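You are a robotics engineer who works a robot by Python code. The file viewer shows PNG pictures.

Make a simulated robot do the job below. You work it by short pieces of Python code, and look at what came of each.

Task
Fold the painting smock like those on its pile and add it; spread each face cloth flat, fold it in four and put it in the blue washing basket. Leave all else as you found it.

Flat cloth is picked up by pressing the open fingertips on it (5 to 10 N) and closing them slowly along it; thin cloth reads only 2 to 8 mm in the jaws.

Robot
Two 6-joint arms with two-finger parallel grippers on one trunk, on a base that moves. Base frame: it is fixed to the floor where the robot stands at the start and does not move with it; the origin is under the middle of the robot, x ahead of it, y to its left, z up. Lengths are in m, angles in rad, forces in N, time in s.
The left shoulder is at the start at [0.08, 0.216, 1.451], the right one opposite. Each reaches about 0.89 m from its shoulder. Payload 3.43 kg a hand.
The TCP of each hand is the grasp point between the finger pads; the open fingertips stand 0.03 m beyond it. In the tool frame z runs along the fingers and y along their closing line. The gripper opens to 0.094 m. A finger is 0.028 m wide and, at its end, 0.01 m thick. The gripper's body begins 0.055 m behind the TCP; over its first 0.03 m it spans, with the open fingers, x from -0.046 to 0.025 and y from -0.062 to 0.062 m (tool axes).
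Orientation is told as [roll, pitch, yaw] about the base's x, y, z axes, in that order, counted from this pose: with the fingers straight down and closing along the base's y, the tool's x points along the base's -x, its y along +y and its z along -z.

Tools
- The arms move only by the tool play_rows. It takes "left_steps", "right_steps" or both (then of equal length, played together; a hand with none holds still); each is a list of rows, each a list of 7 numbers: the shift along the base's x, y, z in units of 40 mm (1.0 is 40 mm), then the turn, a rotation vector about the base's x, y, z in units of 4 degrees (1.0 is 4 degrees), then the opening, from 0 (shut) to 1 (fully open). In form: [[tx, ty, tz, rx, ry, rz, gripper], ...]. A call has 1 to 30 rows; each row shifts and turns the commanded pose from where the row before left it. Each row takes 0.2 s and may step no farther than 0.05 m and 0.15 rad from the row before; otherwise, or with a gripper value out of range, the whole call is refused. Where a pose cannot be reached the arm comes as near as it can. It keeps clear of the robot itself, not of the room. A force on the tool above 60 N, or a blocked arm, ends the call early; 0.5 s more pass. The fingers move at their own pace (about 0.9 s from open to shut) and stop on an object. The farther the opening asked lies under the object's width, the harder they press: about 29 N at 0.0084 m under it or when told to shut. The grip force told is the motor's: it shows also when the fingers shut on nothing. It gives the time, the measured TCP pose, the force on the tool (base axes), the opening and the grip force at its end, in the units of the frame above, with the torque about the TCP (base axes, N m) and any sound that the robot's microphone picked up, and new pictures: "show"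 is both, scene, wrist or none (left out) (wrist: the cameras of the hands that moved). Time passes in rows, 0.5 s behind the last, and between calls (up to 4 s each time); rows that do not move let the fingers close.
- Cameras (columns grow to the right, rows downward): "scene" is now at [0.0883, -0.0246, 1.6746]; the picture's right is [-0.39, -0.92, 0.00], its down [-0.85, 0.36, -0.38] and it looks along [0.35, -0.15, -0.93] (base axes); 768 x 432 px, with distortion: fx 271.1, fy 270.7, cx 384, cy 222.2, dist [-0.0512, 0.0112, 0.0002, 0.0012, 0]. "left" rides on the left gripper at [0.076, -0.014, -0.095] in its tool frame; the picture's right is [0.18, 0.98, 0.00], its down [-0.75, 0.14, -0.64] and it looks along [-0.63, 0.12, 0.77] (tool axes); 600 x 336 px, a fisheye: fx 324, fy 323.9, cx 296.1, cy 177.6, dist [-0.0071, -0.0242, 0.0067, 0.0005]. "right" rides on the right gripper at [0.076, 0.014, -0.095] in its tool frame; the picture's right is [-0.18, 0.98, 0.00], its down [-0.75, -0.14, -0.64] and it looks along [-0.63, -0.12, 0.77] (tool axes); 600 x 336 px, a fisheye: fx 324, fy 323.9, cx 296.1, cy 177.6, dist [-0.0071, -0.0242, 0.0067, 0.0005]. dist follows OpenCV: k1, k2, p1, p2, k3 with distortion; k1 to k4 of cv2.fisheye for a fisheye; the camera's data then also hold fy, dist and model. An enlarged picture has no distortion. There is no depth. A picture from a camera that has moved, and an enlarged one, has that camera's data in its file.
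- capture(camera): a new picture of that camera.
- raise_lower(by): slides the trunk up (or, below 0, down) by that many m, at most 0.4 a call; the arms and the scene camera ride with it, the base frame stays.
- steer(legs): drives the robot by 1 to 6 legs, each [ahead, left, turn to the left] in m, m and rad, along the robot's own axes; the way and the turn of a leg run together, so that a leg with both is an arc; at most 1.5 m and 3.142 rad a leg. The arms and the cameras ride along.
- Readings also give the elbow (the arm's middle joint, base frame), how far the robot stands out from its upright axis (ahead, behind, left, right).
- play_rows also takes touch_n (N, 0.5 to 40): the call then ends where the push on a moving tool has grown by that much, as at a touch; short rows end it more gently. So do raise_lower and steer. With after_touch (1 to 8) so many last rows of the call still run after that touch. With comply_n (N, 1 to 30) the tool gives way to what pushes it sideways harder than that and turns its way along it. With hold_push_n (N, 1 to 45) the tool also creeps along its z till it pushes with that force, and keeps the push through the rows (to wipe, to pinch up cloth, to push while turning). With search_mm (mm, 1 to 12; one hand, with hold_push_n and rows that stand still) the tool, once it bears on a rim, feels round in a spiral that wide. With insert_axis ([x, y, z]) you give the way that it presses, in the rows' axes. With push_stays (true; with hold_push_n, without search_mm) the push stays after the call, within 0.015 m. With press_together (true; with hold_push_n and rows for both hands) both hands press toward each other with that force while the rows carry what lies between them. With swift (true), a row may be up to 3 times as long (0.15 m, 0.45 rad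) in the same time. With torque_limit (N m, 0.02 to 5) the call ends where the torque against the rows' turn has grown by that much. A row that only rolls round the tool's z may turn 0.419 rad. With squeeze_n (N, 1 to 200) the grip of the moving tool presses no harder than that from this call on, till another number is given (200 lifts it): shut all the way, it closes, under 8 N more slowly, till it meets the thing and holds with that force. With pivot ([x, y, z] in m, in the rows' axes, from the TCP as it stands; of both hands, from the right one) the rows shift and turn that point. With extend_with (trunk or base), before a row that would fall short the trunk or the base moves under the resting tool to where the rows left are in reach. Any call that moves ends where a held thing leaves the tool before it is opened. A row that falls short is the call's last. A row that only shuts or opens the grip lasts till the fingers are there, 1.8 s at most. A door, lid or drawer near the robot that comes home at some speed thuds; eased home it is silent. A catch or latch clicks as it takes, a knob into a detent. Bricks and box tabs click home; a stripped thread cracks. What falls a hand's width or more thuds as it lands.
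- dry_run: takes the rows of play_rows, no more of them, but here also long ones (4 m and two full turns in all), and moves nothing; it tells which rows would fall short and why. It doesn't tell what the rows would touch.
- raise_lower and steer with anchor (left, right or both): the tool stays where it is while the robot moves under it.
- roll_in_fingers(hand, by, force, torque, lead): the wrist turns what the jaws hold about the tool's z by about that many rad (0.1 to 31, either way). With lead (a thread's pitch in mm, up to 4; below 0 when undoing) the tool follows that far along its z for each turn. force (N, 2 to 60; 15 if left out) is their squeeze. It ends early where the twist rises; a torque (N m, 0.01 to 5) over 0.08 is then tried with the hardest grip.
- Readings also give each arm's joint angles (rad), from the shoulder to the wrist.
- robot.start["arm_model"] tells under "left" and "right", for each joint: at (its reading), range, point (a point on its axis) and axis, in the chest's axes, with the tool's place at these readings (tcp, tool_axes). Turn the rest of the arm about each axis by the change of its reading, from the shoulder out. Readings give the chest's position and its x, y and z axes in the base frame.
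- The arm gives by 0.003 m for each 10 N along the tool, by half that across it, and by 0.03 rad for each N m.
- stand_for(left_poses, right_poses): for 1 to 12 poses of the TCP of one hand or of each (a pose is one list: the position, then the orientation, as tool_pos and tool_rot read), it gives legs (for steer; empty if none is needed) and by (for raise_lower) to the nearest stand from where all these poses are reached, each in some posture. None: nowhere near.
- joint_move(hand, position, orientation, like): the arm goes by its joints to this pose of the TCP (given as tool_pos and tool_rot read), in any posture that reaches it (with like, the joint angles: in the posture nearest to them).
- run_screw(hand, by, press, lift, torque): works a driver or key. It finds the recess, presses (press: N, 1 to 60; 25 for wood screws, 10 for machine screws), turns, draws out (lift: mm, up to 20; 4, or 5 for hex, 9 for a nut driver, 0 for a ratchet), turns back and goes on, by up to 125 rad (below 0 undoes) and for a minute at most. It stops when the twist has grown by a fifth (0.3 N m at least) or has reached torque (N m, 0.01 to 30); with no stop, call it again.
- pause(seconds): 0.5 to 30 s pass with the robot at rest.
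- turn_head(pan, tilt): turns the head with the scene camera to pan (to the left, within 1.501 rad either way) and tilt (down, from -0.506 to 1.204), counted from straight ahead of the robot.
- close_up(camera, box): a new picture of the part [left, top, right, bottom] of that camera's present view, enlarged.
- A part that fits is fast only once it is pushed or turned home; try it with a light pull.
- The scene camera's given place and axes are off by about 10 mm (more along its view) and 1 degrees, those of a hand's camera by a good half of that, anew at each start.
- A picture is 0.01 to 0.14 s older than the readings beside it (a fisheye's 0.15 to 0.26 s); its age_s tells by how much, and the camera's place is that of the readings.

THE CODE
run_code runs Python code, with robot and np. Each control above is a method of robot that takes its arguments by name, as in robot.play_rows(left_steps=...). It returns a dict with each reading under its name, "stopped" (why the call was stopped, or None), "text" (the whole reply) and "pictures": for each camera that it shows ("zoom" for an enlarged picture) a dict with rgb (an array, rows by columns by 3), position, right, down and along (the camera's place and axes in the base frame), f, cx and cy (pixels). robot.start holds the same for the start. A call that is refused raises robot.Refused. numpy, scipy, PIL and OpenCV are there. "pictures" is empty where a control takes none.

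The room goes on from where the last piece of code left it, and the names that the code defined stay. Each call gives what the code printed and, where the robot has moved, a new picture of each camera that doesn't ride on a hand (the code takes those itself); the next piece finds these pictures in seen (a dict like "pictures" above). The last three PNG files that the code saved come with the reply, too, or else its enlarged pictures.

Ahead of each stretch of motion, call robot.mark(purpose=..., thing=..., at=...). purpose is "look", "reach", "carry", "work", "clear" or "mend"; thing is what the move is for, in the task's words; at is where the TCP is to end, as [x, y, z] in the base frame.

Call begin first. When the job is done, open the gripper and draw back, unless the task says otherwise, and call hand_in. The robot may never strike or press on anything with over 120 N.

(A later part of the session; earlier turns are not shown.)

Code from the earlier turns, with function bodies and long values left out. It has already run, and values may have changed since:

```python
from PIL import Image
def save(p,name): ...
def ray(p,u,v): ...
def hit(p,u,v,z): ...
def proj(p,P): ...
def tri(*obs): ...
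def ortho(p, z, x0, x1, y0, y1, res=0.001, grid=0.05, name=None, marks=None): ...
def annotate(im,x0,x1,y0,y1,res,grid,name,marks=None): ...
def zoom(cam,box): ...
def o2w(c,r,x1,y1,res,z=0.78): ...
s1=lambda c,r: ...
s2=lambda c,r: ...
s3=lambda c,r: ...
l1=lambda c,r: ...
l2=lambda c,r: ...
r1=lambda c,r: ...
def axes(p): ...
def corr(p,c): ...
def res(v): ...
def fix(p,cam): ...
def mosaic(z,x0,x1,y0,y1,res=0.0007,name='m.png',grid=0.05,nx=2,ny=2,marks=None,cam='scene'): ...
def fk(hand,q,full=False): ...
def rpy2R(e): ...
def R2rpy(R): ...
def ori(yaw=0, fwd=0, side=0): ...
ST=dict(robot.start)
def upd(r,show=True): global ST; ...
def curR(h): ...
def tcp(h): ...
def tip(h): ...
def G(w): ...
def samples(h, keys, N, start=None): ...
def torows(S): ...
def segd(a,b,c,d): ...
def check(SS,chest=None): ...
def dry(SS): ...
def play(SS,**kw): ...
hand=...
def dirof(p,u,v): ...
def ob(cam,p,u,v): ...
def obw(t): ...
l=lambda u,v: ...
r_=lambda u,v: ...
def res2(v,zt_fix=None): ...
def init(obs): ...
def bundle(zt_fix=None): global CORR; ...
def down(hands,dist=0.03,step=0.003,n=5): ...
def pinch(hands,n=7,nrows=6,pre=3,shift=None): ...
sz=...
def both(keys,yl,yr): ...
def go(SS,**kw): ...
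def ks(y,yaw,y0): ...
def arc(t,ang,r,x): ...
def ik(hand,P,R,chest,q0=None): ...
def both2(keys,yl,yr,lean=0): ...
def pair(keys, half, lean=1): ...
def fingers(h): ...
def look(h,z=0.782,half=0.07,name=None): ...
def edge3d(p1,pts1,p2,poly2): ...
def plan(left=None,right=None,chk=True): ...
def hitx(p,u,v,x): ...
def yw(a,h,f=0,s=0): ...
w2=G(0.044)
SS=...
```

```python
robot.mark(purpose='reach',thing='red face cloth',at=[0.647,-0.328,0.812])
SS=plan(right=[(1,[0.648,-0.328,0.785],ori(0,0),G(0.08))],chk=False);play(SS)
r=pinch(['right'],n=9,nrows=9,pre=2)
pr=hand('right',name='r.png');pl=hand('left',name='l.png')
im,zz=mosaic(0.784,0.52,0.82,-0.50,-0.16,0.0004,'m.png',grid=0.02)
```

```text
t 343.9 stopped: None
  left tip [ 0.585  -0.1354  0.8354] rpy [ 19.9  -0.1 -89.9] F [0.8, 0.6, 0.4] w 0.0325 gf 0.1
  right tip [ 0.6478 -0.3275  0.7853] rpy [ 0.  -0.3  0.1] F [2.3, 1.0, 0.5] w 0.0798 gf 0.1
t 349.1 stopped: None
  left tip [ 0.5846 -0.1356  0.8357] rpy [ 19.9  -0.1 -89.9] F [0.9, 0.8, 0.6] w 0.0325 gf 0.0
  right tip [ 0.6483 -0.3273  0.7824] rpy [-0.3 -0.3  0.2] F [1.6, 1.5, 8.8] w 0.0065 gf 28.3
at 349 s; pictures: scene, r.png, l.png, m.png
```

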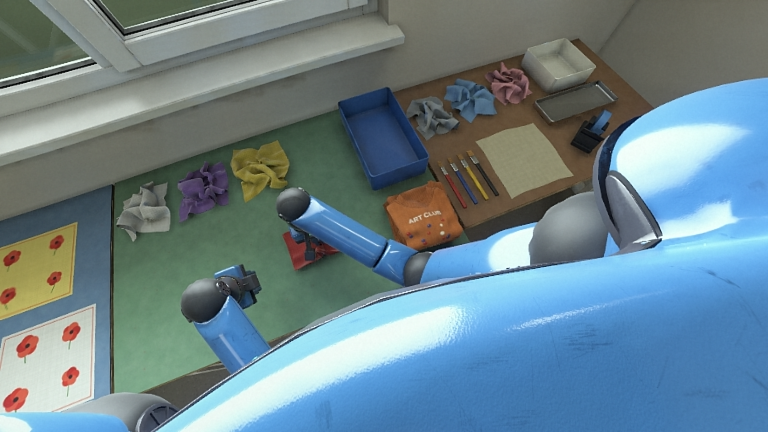

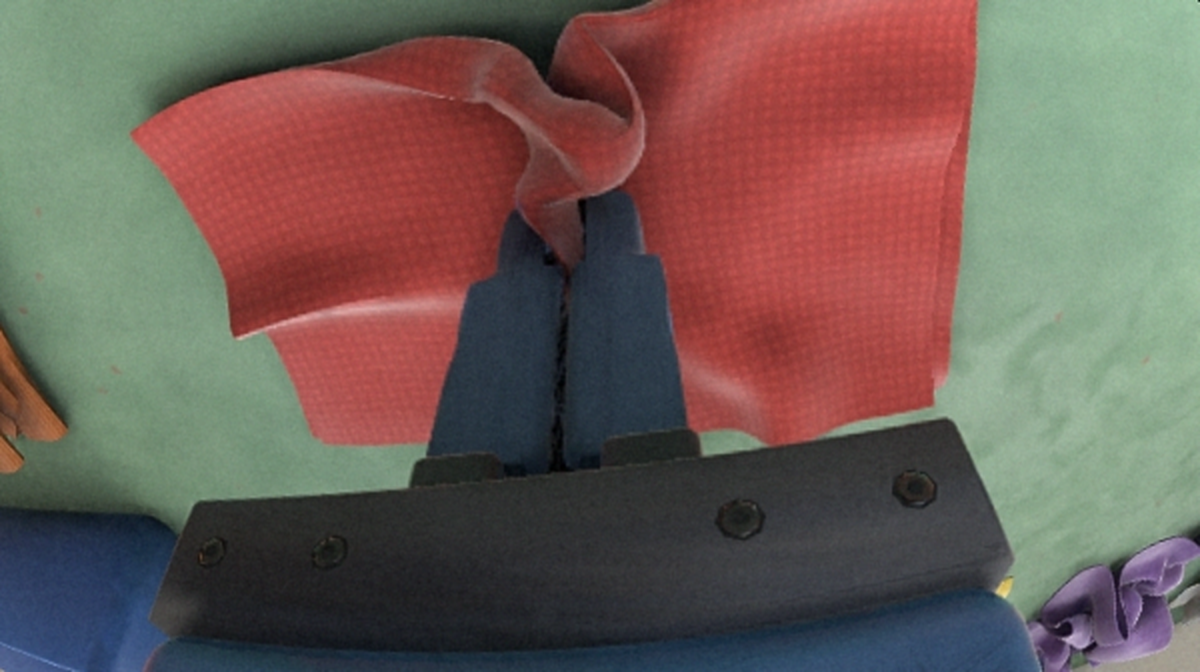

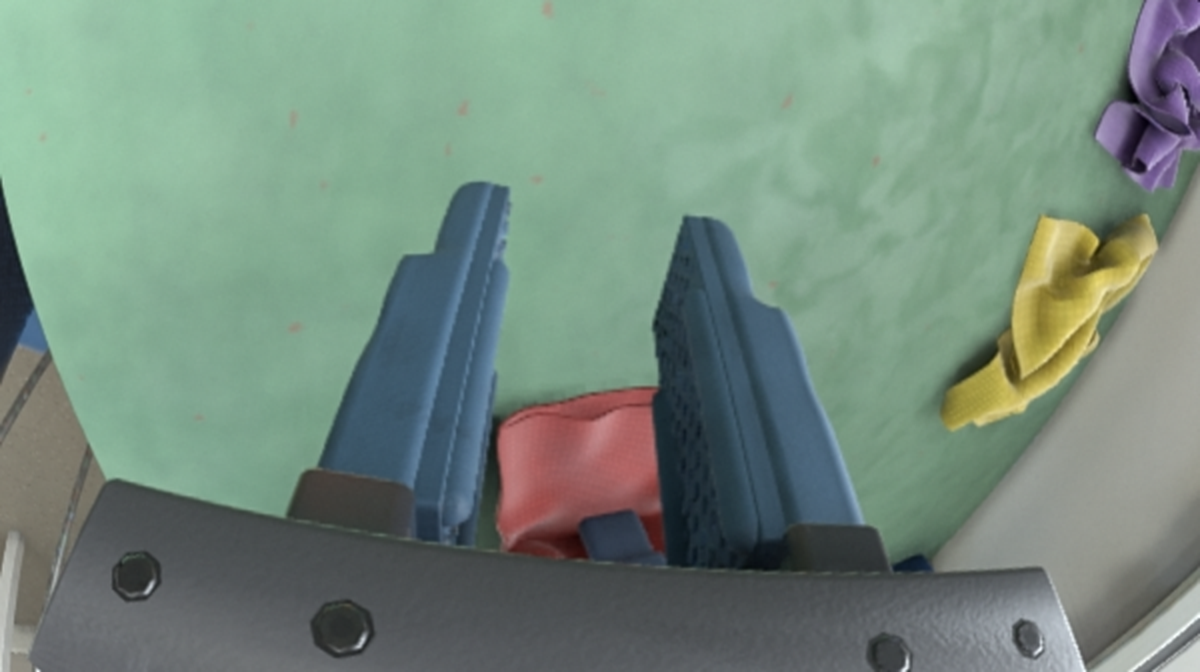

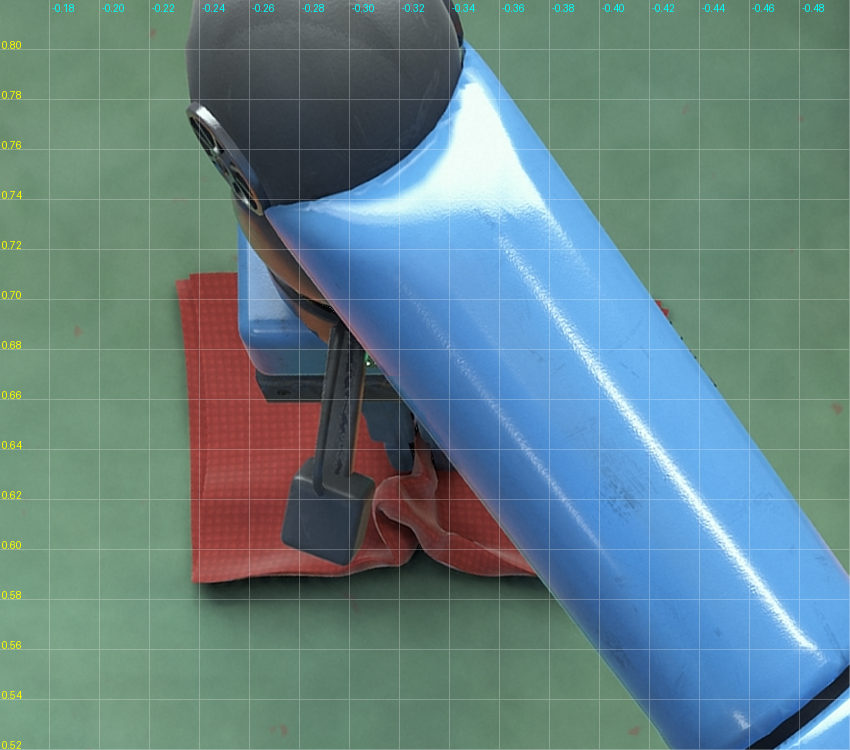

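```python
R=[(4,[0.653,-0.328,0.828],ori(0,8),0),(8,[0.675,-0.335,0.885],ori(10,19),0),(14,[0.745,-0.38,0.945],ori(52,30),0),(20,[0.82,-0.44,0.965],ori(90,36),0)]
SS=plan(right=R)
robot.mark(purpose='work',thing='red face cloth',at=[0.802,-0.44,0.989])
go(SS)
pr=hand('right',name='r.png');pl=hand('left',name='l.png')
ps=fix(robot.capture(camera='scene')['pictures']['scene'],'scene')
uv=proj(ps,[tip('right')-[0,0,0.04]])[0]
q=sz([uv[0]-56,uv[1]-32,uv[0]+56,uv[1]+32],'s1.png')
```

```text
left max step 0.000 m 0.000 rad unreached [] camlow 0.928 q [ 0.23 -0.39  0.    2.41  0.08 -1.68 -1.77]
right max step 0.021 m 0.147 rad unreached [] camlow 0.882 q [-0.43  0.32  0.    2.   -0.25 -1.72 -1.25]
arm axes gap min 0.210 at 4
every row is in reach
t 353.6 stopped: None
  left tip [ 0.585  -0.1356  0.8355] rpy [ 19.9  -0.1 -89.9] F [0.9, -1.1, 0.4] w 0.0325 gf 0.0
  right tip [ 0.8199 -0.4405  0.9621] rpy [-36.    0.3  89.7] F [0.8, 1.2, 2.0] w 0.0065 gf 28.9
at 355 s; pictures: scene, r.png, l.png, s1.png
```

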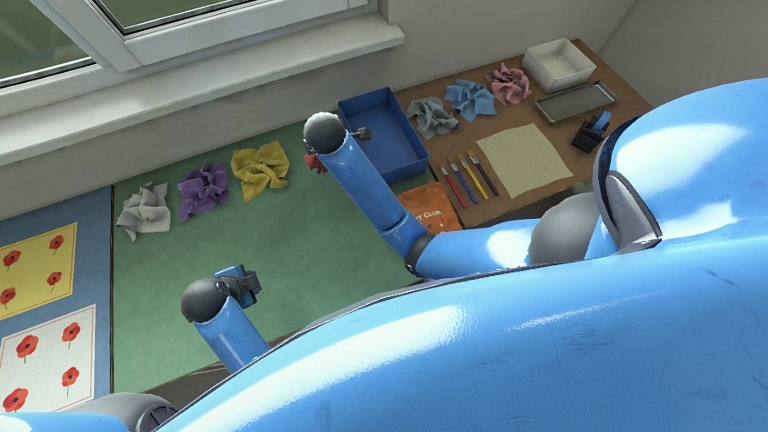

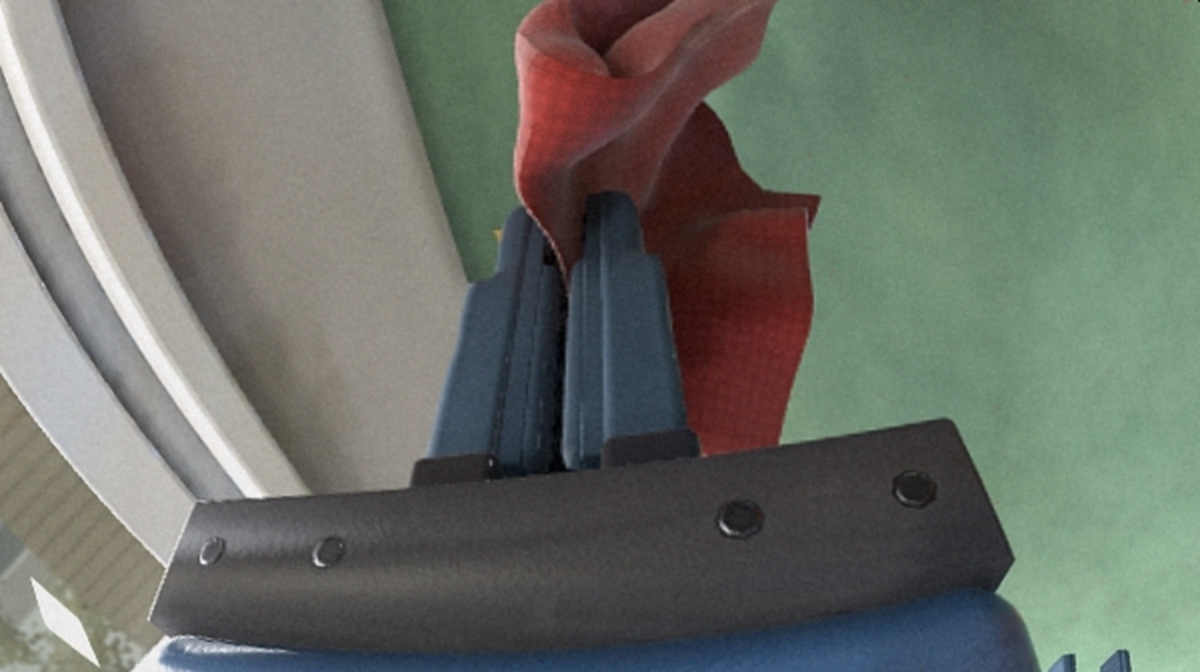

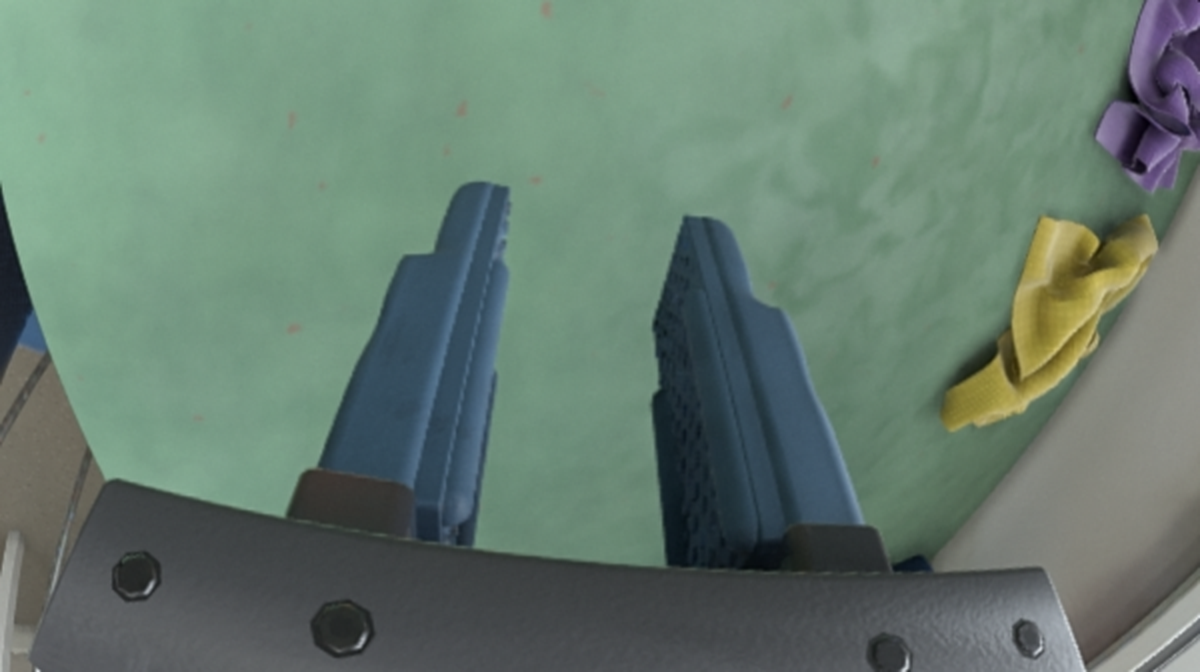

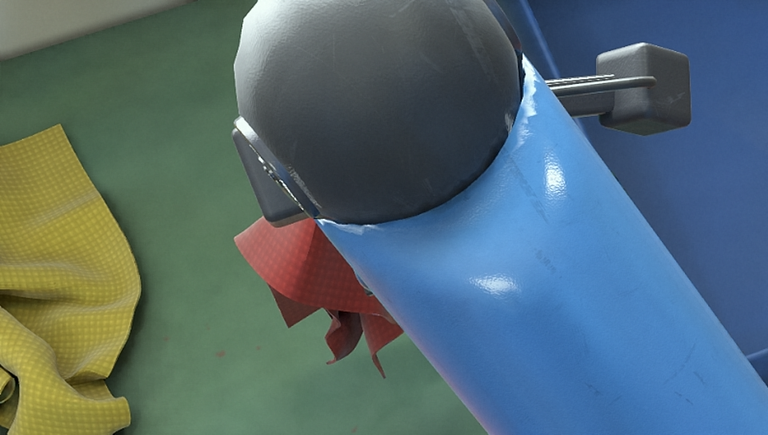

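```python
for uv in [(234,238),(270,287),(288,328),(326,363),(385,378),(400,332),(330,310)]:
    print(uv,hitx(q,*uv,0.82),hitx(q,*uv,0.80))
PR=fix(pr,'right')
for uv in [(234,238),(288,328),(326,363),(385,378)]:
    for u2 in [(820,197),(806,210),(705,102),(812,310)]:
        print(uv,u2,tri((q,*uv),(PR,u2[0]/2,u2[1]/2)))
q2=sz([uv0-0 for uv0 in (295,140,345,185)],'s2.png')
z=zoom('right',[230,0,430,230]);Image.fromarray(z['rgb']).save('rz.png')
```

```text
(234, 238) [ 0.82   -0.3785  0.945 ] [ 0.8    -0.3802  0.9683]
(270, 287) [ 0.82   -0.3829  0.9095] [ 0.8    -0.3844  0.9343]
(288, 328) [ 0.82   -0.3823  0.88  ] [ 0.8    -0.3838  0.906 ]
(326, 363) [ 0.82   -0.3907  0.8475] [ 0.8    -0.3919  0.8747]
(385, 378) [ 0.82   -0.4125  0.8214] [ 0.8    -0.4128  0.8497]
(400, 332) [ 0.82   -0.4266  0.8505] [ 0.8    -0.4263  0.8776]
(330, 310) [ 0.82   -0.4019  0.882 ] [ 0.8    -0.4026  0.9078]
(234, 238) (820, 197) (array([ 0.8069, -0.402 ,  0.9148]), [0.0382, 0.0382])
(234, 238) (806, 210) (array([ 0.8119, -0.3982,  0.9106]), [0.0353, 0.0353])
(234, 238) (705, 102) (array([ 0.899 , -0.3909,  0.8089]), [0.0353, 0.0353])
(234, 238) (812, 310) (array([ 0.7967, -0.3916,  0.9352]), [0.0272, 0.0272])
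(288, 328) (820, 197) (array([ 0.8111, -0.3934,  0.8651]), [0.0198, 0.0198])
(288, 328) (806, 210) (array([ 0.8143, -0.3904,  0.8648]), [0.0162, 0.0162])
(288, 328) (705, 102) (array([ 0.9248, -0.3793,  0.7264]), [0.0121, 0.0121])
(288, 328) (812, 310) (array([ 0.7904, -0.3874,  0.9065]), [0.008, 0.008])
(326, 363) (820, 197) (array([ 0.807 , -0.396 ,  0.8523]), [0.009, 0.009])
(326, 363) (806, 210) (array([ 0.809 , -0.3938,  0.8545]), [0.0054, 0.0054])
(326, 363) (705, 102) (array([ 0.9169, -0.3846,  0.7169]), [0.001, 0.001])
(326, 363) (812, 310) (array([ 0.7828, -0.3922,  0.9016]), [0.0022, 0.0022])
(385, 378) (820, 197) (array([ 0.7933, -0.4115,  0.8635]), [0.0028, 0.0028])
(385, 378) (806, 210) (array([ 0.7938, -0.4102,  0.8679]), [0.0061, 0.0061])
(385, 378) (705, 102) (array([ 0.8803, -0.4072,  0.7587]), [0.0138, 0.0138])
(385, 378) (812, 310) (array([ 0.7692, -0.4091,  0.9132]), [0.0122, 0.0122])
at 355 s; pictures: s2.png, rz.png
```

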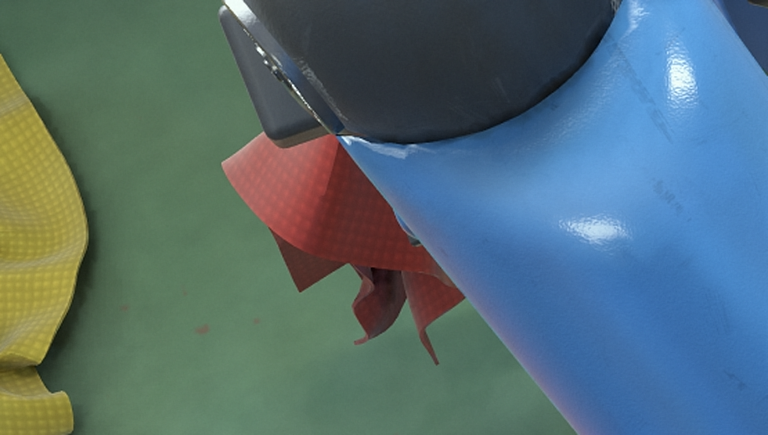

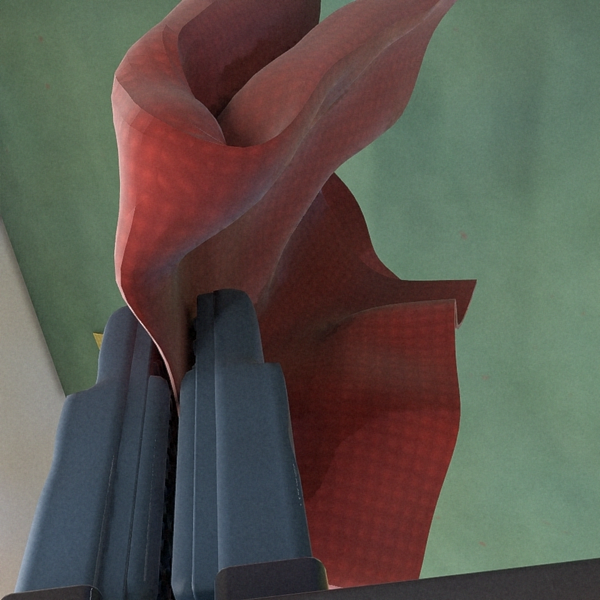

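```python
print({k:v for k,v in ST.items() if 'elbow' in k or 'chest' in k})
ps=fix(robot.capture(camera='scene')['pictures']['scene'],'scene')
print('sill end',hit(ps,404,33,1.0),hit(ps,396,24,1.0))
im,zz=mosaic(0.85,0.70,1.12,-0.80,-0.46,0.0006,'m.png',grid=0.02)
```

```text
{'left_elbow': [0.21, -0.204, 0.953], 'right_elbow': [0.445, -0.549, 0.968], 'chest position': [0.2333, -0.3953, 1.3012], 'chest axes': [[1.0, -0.0017, -0.0002], [0.0017, 1.0, 0.0], [0.0002, 0.0, 1.0]]}
sill end [ 1.10652601 -0.80205346  1.        ] [ 1.16066704 -0.79865659  1.        ]
at 355 s; pictures: m.png
```

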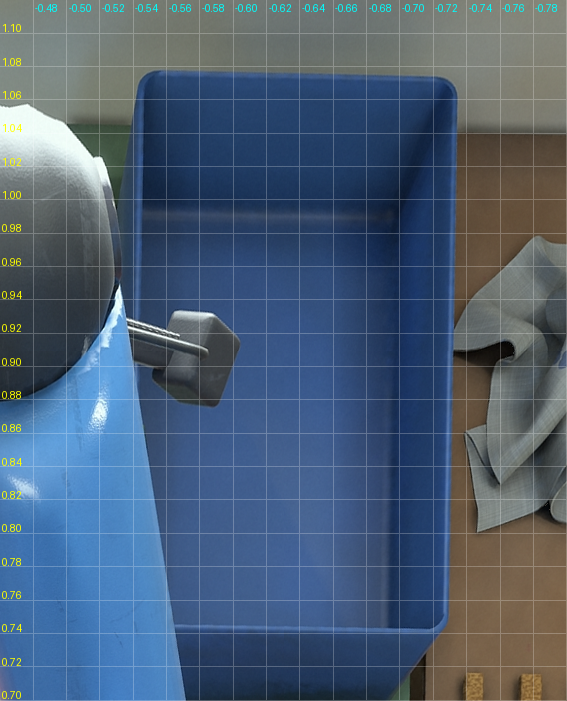

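```python
def armclear(h,S,box=(0.47,0.68,-0.73,-0.52),top=0.867):
    ch=np.array(ST['chest position']);q=np.array(ST[h+'_joint angles']);m=9;out=None
    for i,(p,R,g) in enumerate(S):
        q,e=ik(h,p-0.03*R[:,2],R,ch,q);P,Rr,pts=fk(h,q,True)
        a,b=pts[3]+ch,pts[5]+ch
        for s in np.linspace(0,1,15):
            c=a+s*(b-a);d=np.linalg.norm(c-[np.clip(c[0],box[0],box[1]),np.clip(c[1],box[2],box[3]),min(c[2],top)])
            if d<m: m=d;out=(i,a.round(3),b.round(3))
    print('forearm axis to pile %.3f'%m,out)
yb=-0.627
R=[(4,[0.885,-0.54,0.988],ori(90,38),0),(8,[0.96,-0.618,0.98],ori(90,38),0),(12,[1.018,yb,0.915],ori(90,38),0),(14,[1.014,yb,0.884],ori(90,38),0),(18,[0.975,yb,0.832],ori(90,37),0),(21,[0.944,yb,0.804],ori(90,36),0),(23,[0.932,yb,0.799],ori(90,35),0)]
SS=plan(right=R);armclear('right',SS['right']);r=dry(SS)
```

```text
left max step 0.000 m 0.000 rad unreached [] camlow 0.928 q [ 0.23 -0.39  0.    2.41  0.08 -1.68 -1.77]
right max step 0.040 m 0.012 rad unreached [] camlow 0.876 q [ 0.03  0.37  0.    1.36  0.02 -1.12 -1.61]
arm axes gap min 0.355 at 0
forearm axis to pile 0.104 (0, array([ 0.445, -0.549,  0.968]), array([ 0.682, -0.439,  1.152]))
every row is in reach
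at 355 s; pictures: scene
```

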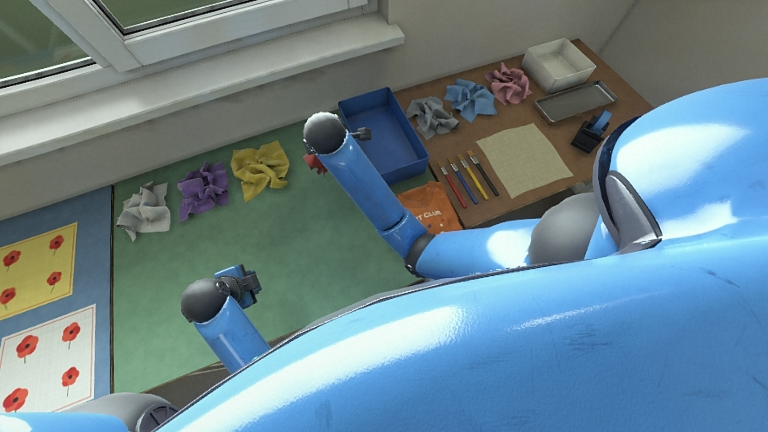

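```python
robot.mark(purpose='carry',thing='red face cloth',at=[0.915,yb,0.824])
play(SS)
pr=hand('right',name='r.png')
im,zz=mosaic(0.79,0.80,1.10,-0.76,-0.50,0.0004,'m.png',grid=0.02)
```

```text
t 359.5 stopped: None
  left tip [ 0.5849 -0.1356  0.8355] rpy [ 19.9  -0.1 -89.9] F [1.2, -1.3, 0.3] w 0.0325 gf 0.0
  right tip [ 0.9315 -0.6262  0.799 ] rpy [-35.   0.  90.] F [1.9, 1.0, 2.0] w 0.0065 gf 28.7
at 360 s; pictures: scene, r.png, m.png
```

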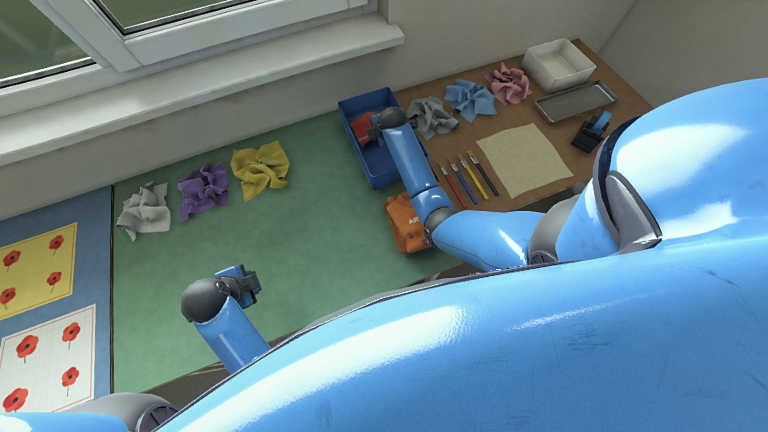

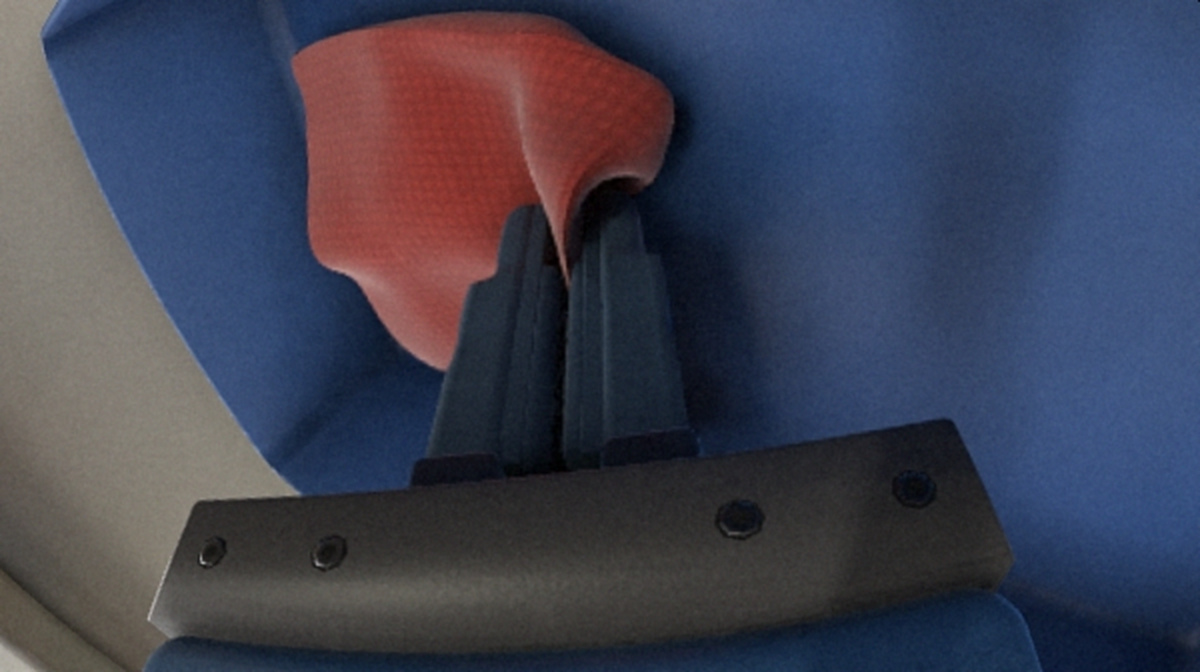

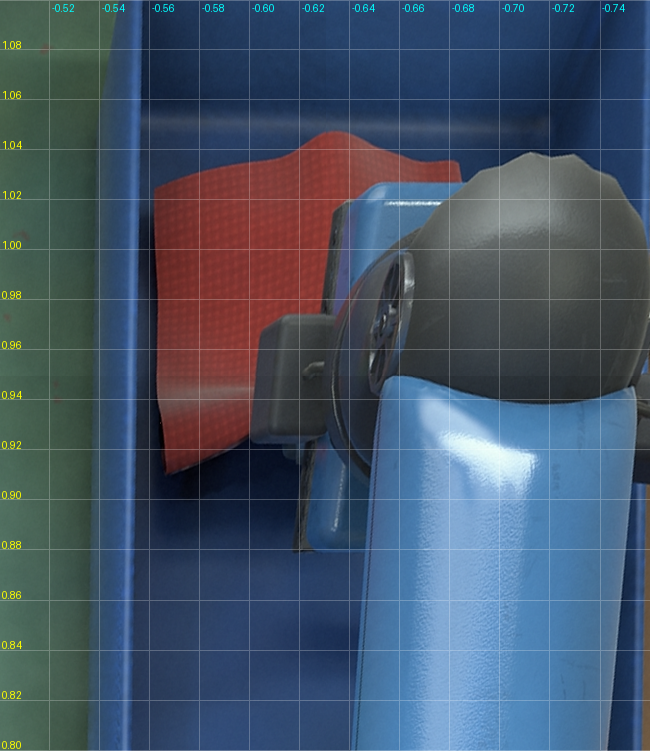

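```python
z=zoom('right',[120,0,360,200]);Image.fromarray(z['rgb']).save('rz.png')
q=sz([345,103,395,150],'s2.png')
```

```text
at 360 s; pictures: rz.png, s2.png
```

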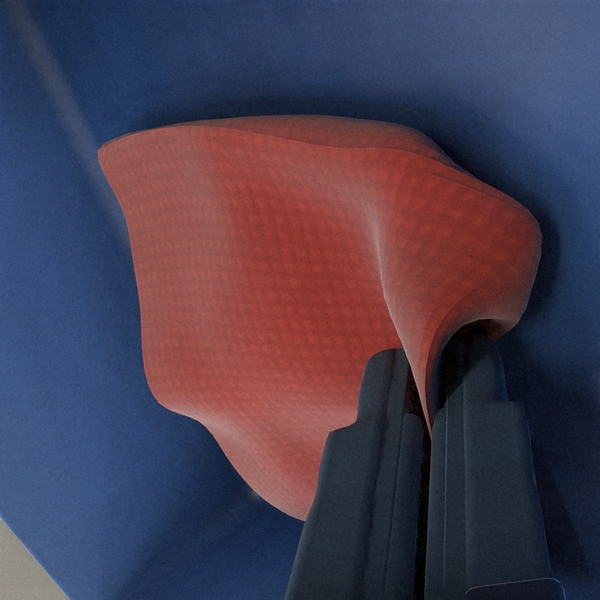

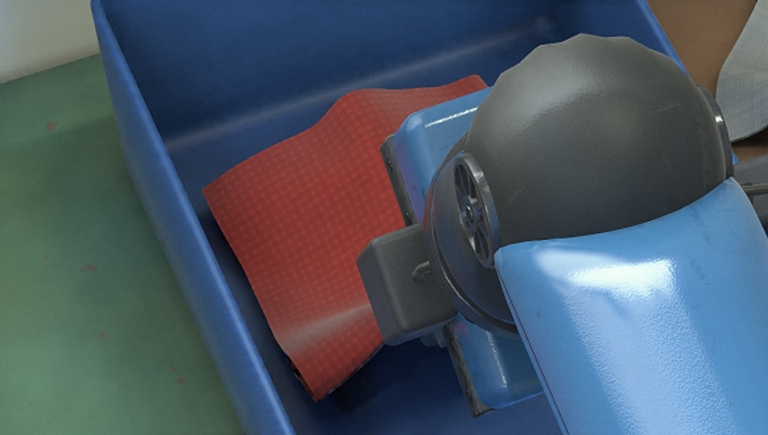

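```python
w=G(0.03)
R=[(3,[0.922,yb,0.8005],ori(90,35),w),(6,[0.892,yb,0.806],ori(90,35),w),(9,[0.872,yb+0.005,0.85],ori(90,32),w),(12,[0.86,yb+0.04,0.895],ori(90,28),w)]
SS=plan(right=R);armclear('right',SS['right'])
robot.mark(purpose='clear',thing='red face cloth',at=[0.846,-0.587,0.921])
go(SS)
pr=hand('right',name='r.png')
z=zoom('right',[100,0,340,200]);Image.fromarray(z['rgb']).save('rz.png')
q=sz([340,98,410,160],'s2.png')
```

```text
left max step 0.000 m 0.000 rad unreached [] camlow 0.928 q [ 0.23 -0.39  0.    2.41  0.08 -1.68 -1.77]
right max step 0.025 m 0.029 rad unreached [] camlow 0.876 q [-0.05  0.31  0.    1.81 -0.03 -1.63 -1.52]
arm axes gap min 0.447 at 12
forearm axis to pile 0.096 (7, array([ 0.436, -0.615,  0.959]), array([ 0.751, -0.626,  1.009]))
every row is in reach
t 362.4 stopped: None
  left tip [ 0.585  -0.1354  0.8354] rpy [ 19.9  -0.1 -89.9] F [1.1, -1.2, 0.2] w 0.0325 gf 0.0
  right tip [ 0.8597 -0.5873  0.8956] rpy [-28.   -0.2  89.8] F [1.9, 1.4, 2.0] w 0.0304 gf 0.1
at 362 s; pictures: scene, r.png, rz.png, s2.png
```

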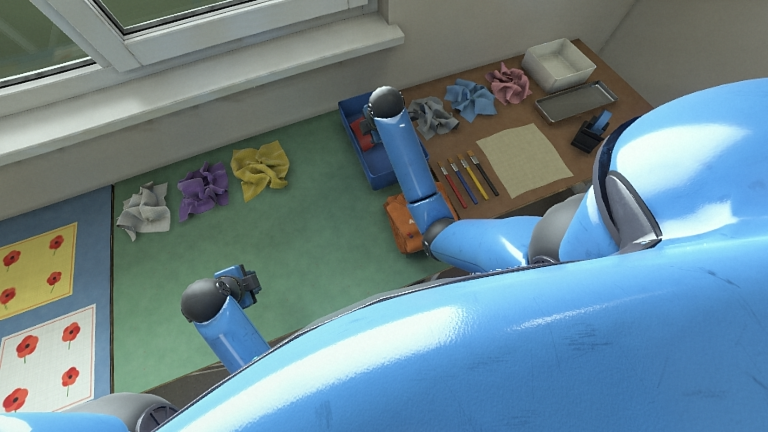

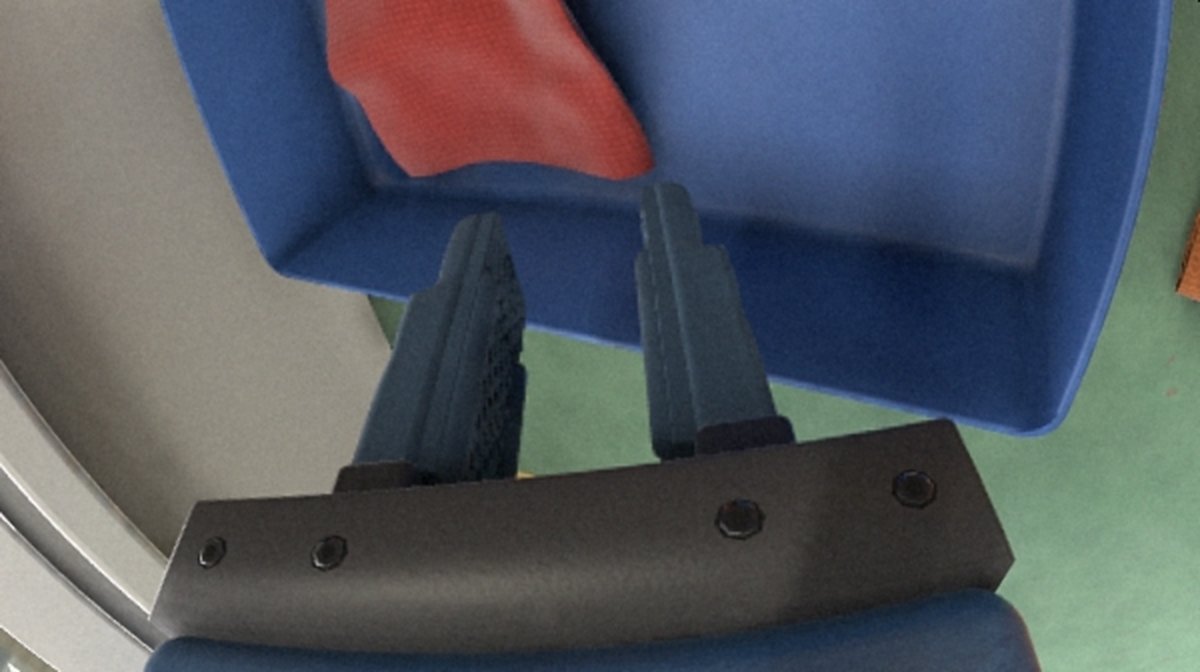

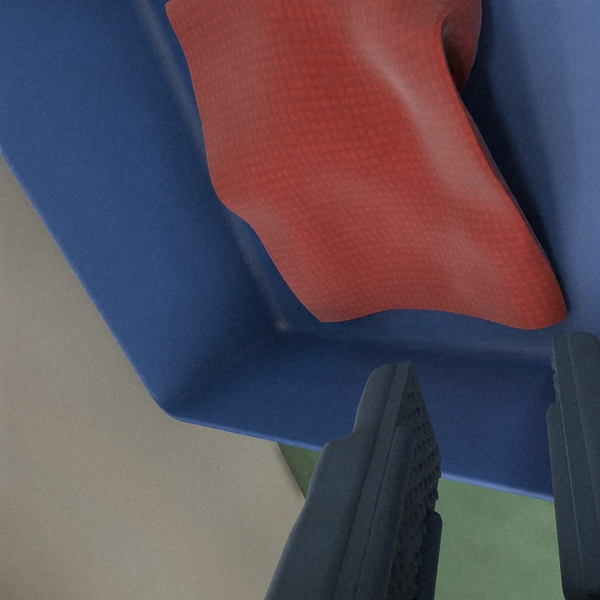

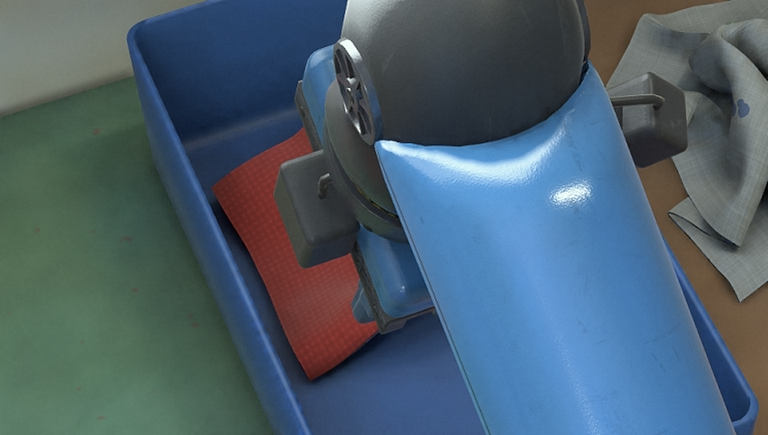

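```python
L=[(5,[0.70,-0.14,0.84],ori(-86,16),G(0.032)),(12,[0.862,-0.158,0.818],yw(10,'left',5),G(0.032))]
R=[(4,[0.85,-0.49,0.895],ori(88,27),G(0.03)),(12,[0.835,-0.335,0.83],ori(80,22,12),G(0.034))]
SS=plan(left=L,right=R);armclear('right',SS['right'])
robot.mark(purpose='reach',thing='yellow face cloth',at=[0.86,-0.158,0.848])
go(SS)
pr=hand('right',name='r.png');pl=hand('left',name='l.png')
q=sz([340,98,410,160],'s2.png')
```

```text
left max step 0.032 m 0.042 rad unreached [] camlow 0.918 q [ 0.03  0.52  0.    1.31 -0.01 -1.75 -1.43]
right max step 0.032 m 0.052 rad unreached [] camlow 0.898 q [-0.48  0.4   0.    1.47  0.01 -1.44 -0.91]
arm axes gap min 0.199 at 12
forearm axis to pile 0.102 (0, array([ 0.46 , -0.603,  0.968]), array([ 0.749, -0.588,  1.103]))
every row is in reach
t 365.2 stopped: None
  left tip [ 0.8618 -0.1584  0.8177] rpy [  5.    0.1 -79.9] F [-1.6, -0.4, 1.1] w 0.0325 gf 0.0
  right tip [ 0.8355 -0.334   0.8296] rpy [-19.7 -15.4  82.8] F [1.7, 0.6, 2.0] w 0.0333 gf 0.2
at 365 s; pictures: scene, r.png, l.png, s2.png
```

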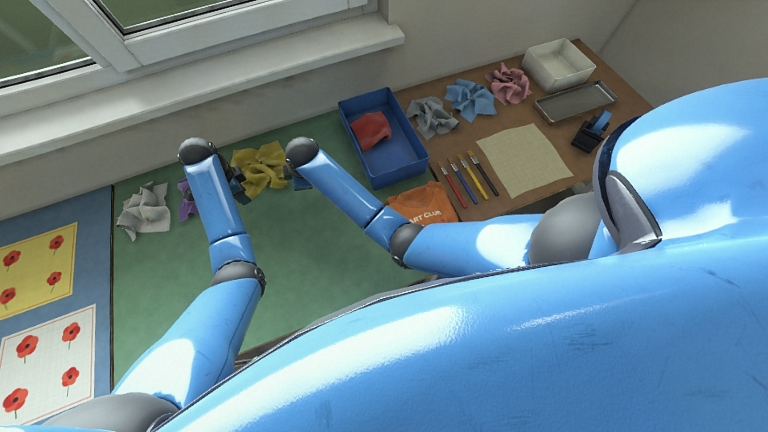

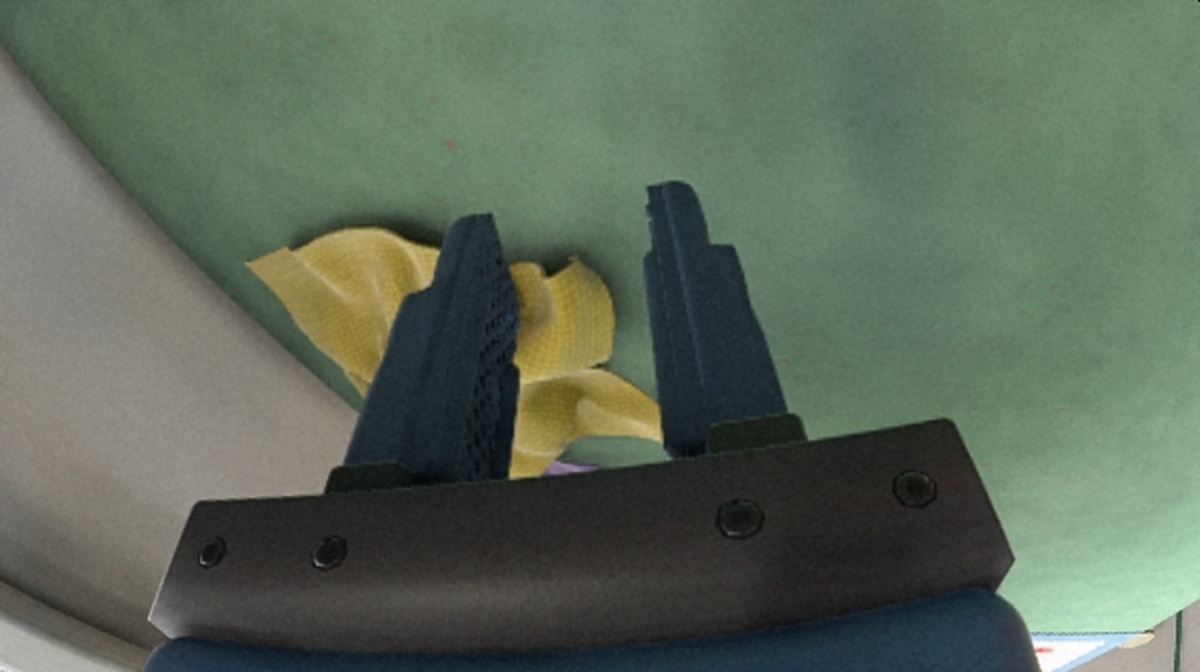

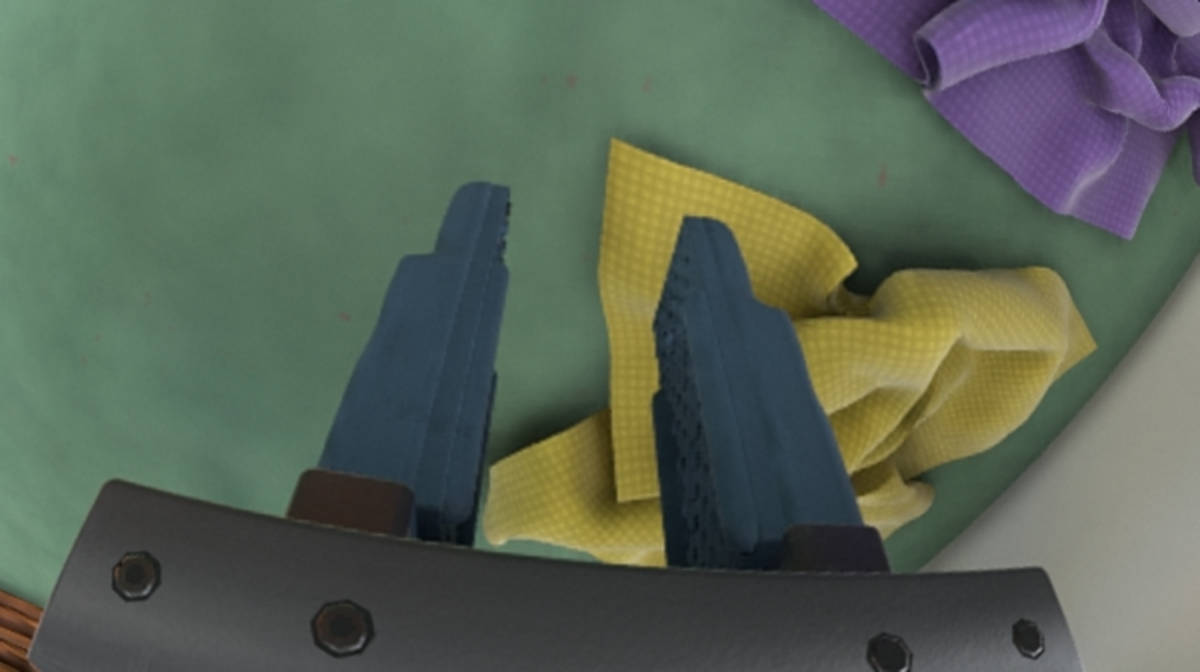

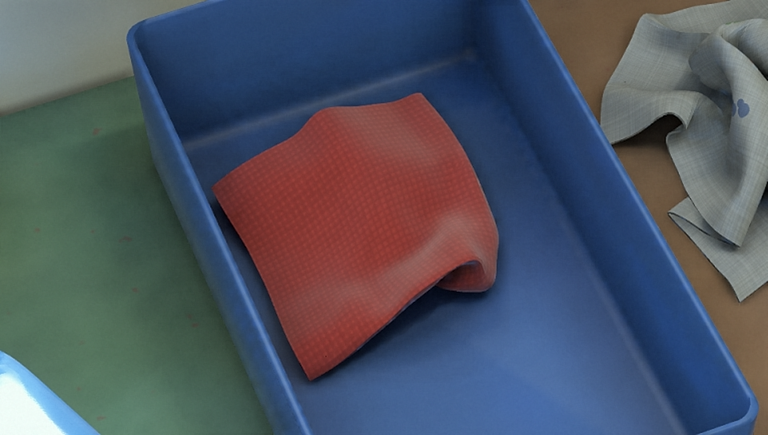

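```python
ortho(q,0.793,0.86,1.08,-0.74,-0.52,0.0003,0.02,'m.png')
qr=fix(zoom('right',[240,100,340,200]),'right');Image.fromarray(qr['rgb']).save('rz.png')
qy=sz([250,160,300,200],'s2.png')
```

```text
at 365 s; pictures: m.png, rz.png, s2.png
```

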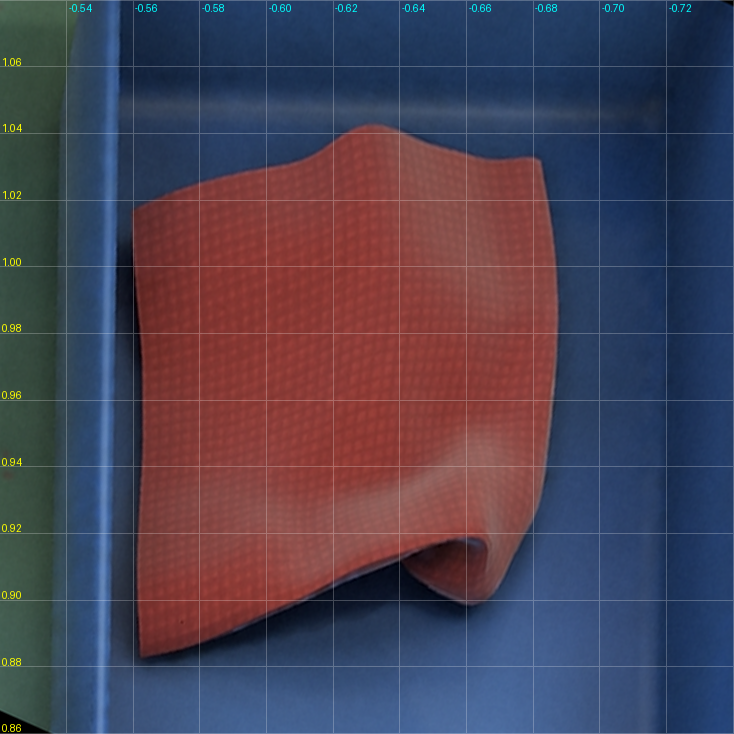

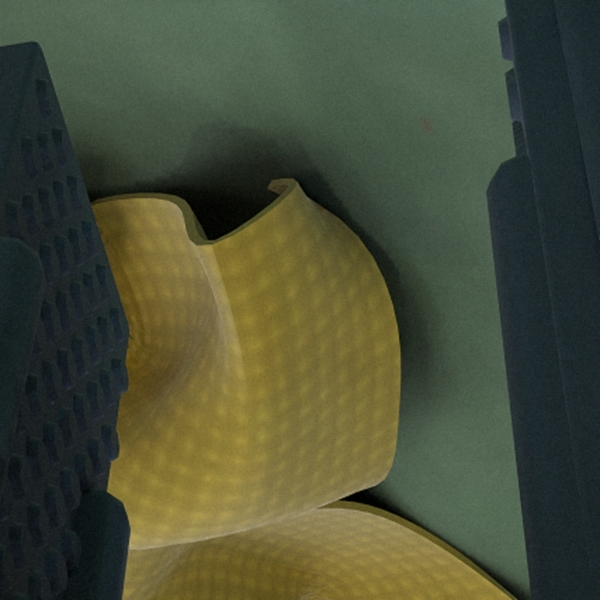

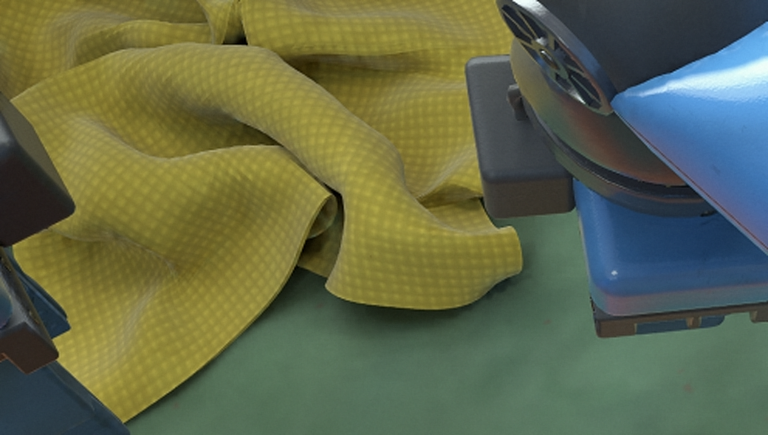

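```python
PL=fix(pl,'left')
print('L corner',hit(PL,612/2,138/2,0.781),tri((qy,122,422),(PL,612/2,138/2)))
for a_,b_ in [((515,228),(205,243)),((521,270),(285,183)),((505,283),(272,188)),((328,289),(388,480)),((497,230),(185,205)),((485,203),(100,200))]:
    print(a_,b_,tri((qy,*a_),(qr,*b_)))
print(tri((qy,328,289),(PL,492/2,465/2)),tri((qy,521,270),(PL,495/2,543/2)))
ortho(PL,0.781,0.84,0.96,-0.24,-0.12,0.0002,0.01,'ol.png',marks=fingers('left'))
ortho(qr,0.79,0.84,0.93,-0.32,-0.22,0.0002,0.01,'or.png')
ortho(qy,0.79,0.84,0.93,-0.32,-0.22,0.0002,0.01,'os.png')
```

```text
L corner [ 0.866343   -0.14444666  0.781     ] (array([ 0.8775, -0.1556,  0.7619]), [0.0074, 0.0074])
(515, 228) (205, 243) (array([ 0.8713, -0.2951,  0.8046]), [0.0, 0.0])
(521, 270) (285, 183) (array([ 0.8666, -0.2908,  0.7921]), [0.0008, 0.0008])
(505, 283) (272, 188) (array([ 0.8716, -0.2839,  0.7853]), [0.0027, 0.0027])
(328, 289) (388, 480) (array([ 0.8758, -0.2373,  0.798 ]), [0.002, 0.002])
(497, 230) (185, 205) (array([ 0.8821, -0.2877,  0.7922]), [0.0001, 0.0001])
(485, 203) (100, 200) (array([ 0.8957, -0.2862,  0.7892]), [0.0002, 0.0002])
(array([ 0.8651, -0.2394,  0.8092]), [0.0038, 0.0038]) (array([ 0.8714, -0.2918,  0.7945]), [0.0061, 0.0061])
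at 365 s; pictures: ol.png, or.png, os.png
```

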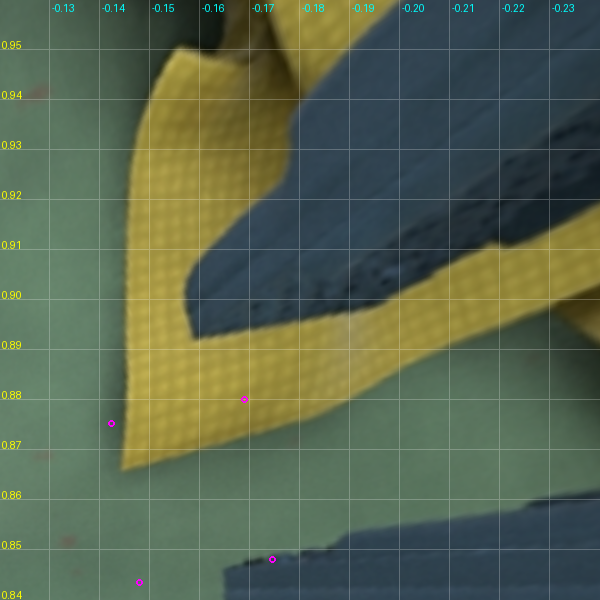

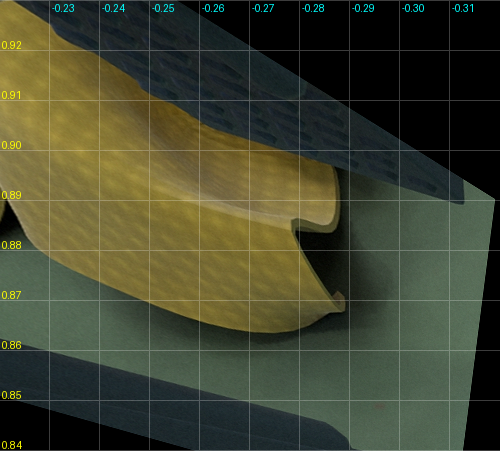

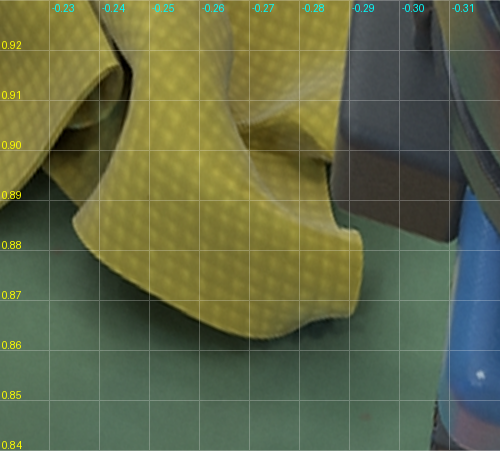

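```python
from scipy.spatial import cKDTree
def boxpts(x0,x1,y0,y1,z0,z1,s=0.006):
    g=np.stack(np.meshgrid(*[np.linspace(a,b,max(2,int((b-a)/s)+1)) for a,b in((x0,x1),(y0,y1),(z0,z1))]),-1).reshape(-1,3);return g
HP=np.vstack([boxpts(-0.046,0.025,-0.062,0.062,-0.085,-0.055),boxpts(-0.035,0.03,-0.05,0.05,-0.12,-0.085),boxpts(-0.06,-0.03,-0.024,0.024,-0.15,-0.095),boxpts(-0.04,0.04,-0.04,0.04,-0.17,-0.12,0.01),boxpts(-0.055,0.055,-0.055,0.055,-0.26,-0.17,0.012),boxpts(0.055,0.10,-0.03,0.03,-0.125,-0.075,0.01),boxpts(-0.014,0.014,-0.03,0.03,-0.055,0.03)])
def hcloud(p,R): return p-0.03*R[:,2]+HP@R.T
def handgap(SS):
    N=len(next(iter(SS.values())));A={**{h:[(tip(h),curR(h),0)]*N for h in('left','right')},**SS}
    d=[cKDTree(hcloud(*l[:2])).query(hcloud(*r[:2]))[0].min() for l,r in zip(A['left'],A['right'])]
    print('hand gap min %.3f at %d'%(min(d),int(np.argmin(d))))
wr=G(0.034)
R=[(3,[0.862,-0.288,0.826],ori(81,16,11),wr),(6,[0.8745,-0.279,0.7925],ori(81,14,10),wr)]
SS=plan(right=R);handgap(SS);r=dry(SS)
```

```text
left max step 0.000 m 0.000 rad unreached [] camlow 0.917 q [ 0.03  0.52  0.    1.31 -0.01 -1.75 -1.43]
right max step 0.025 m 0.045 rad unreached [] camlow 0.871 q [-0.52  0.71  0.    0.87  0.03 -1.28 -0.89]
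arm axes gap min 0.137 at 6
hand gap min 0.020 at 5
every row is in reach
at 365 s; pictures: scene
```

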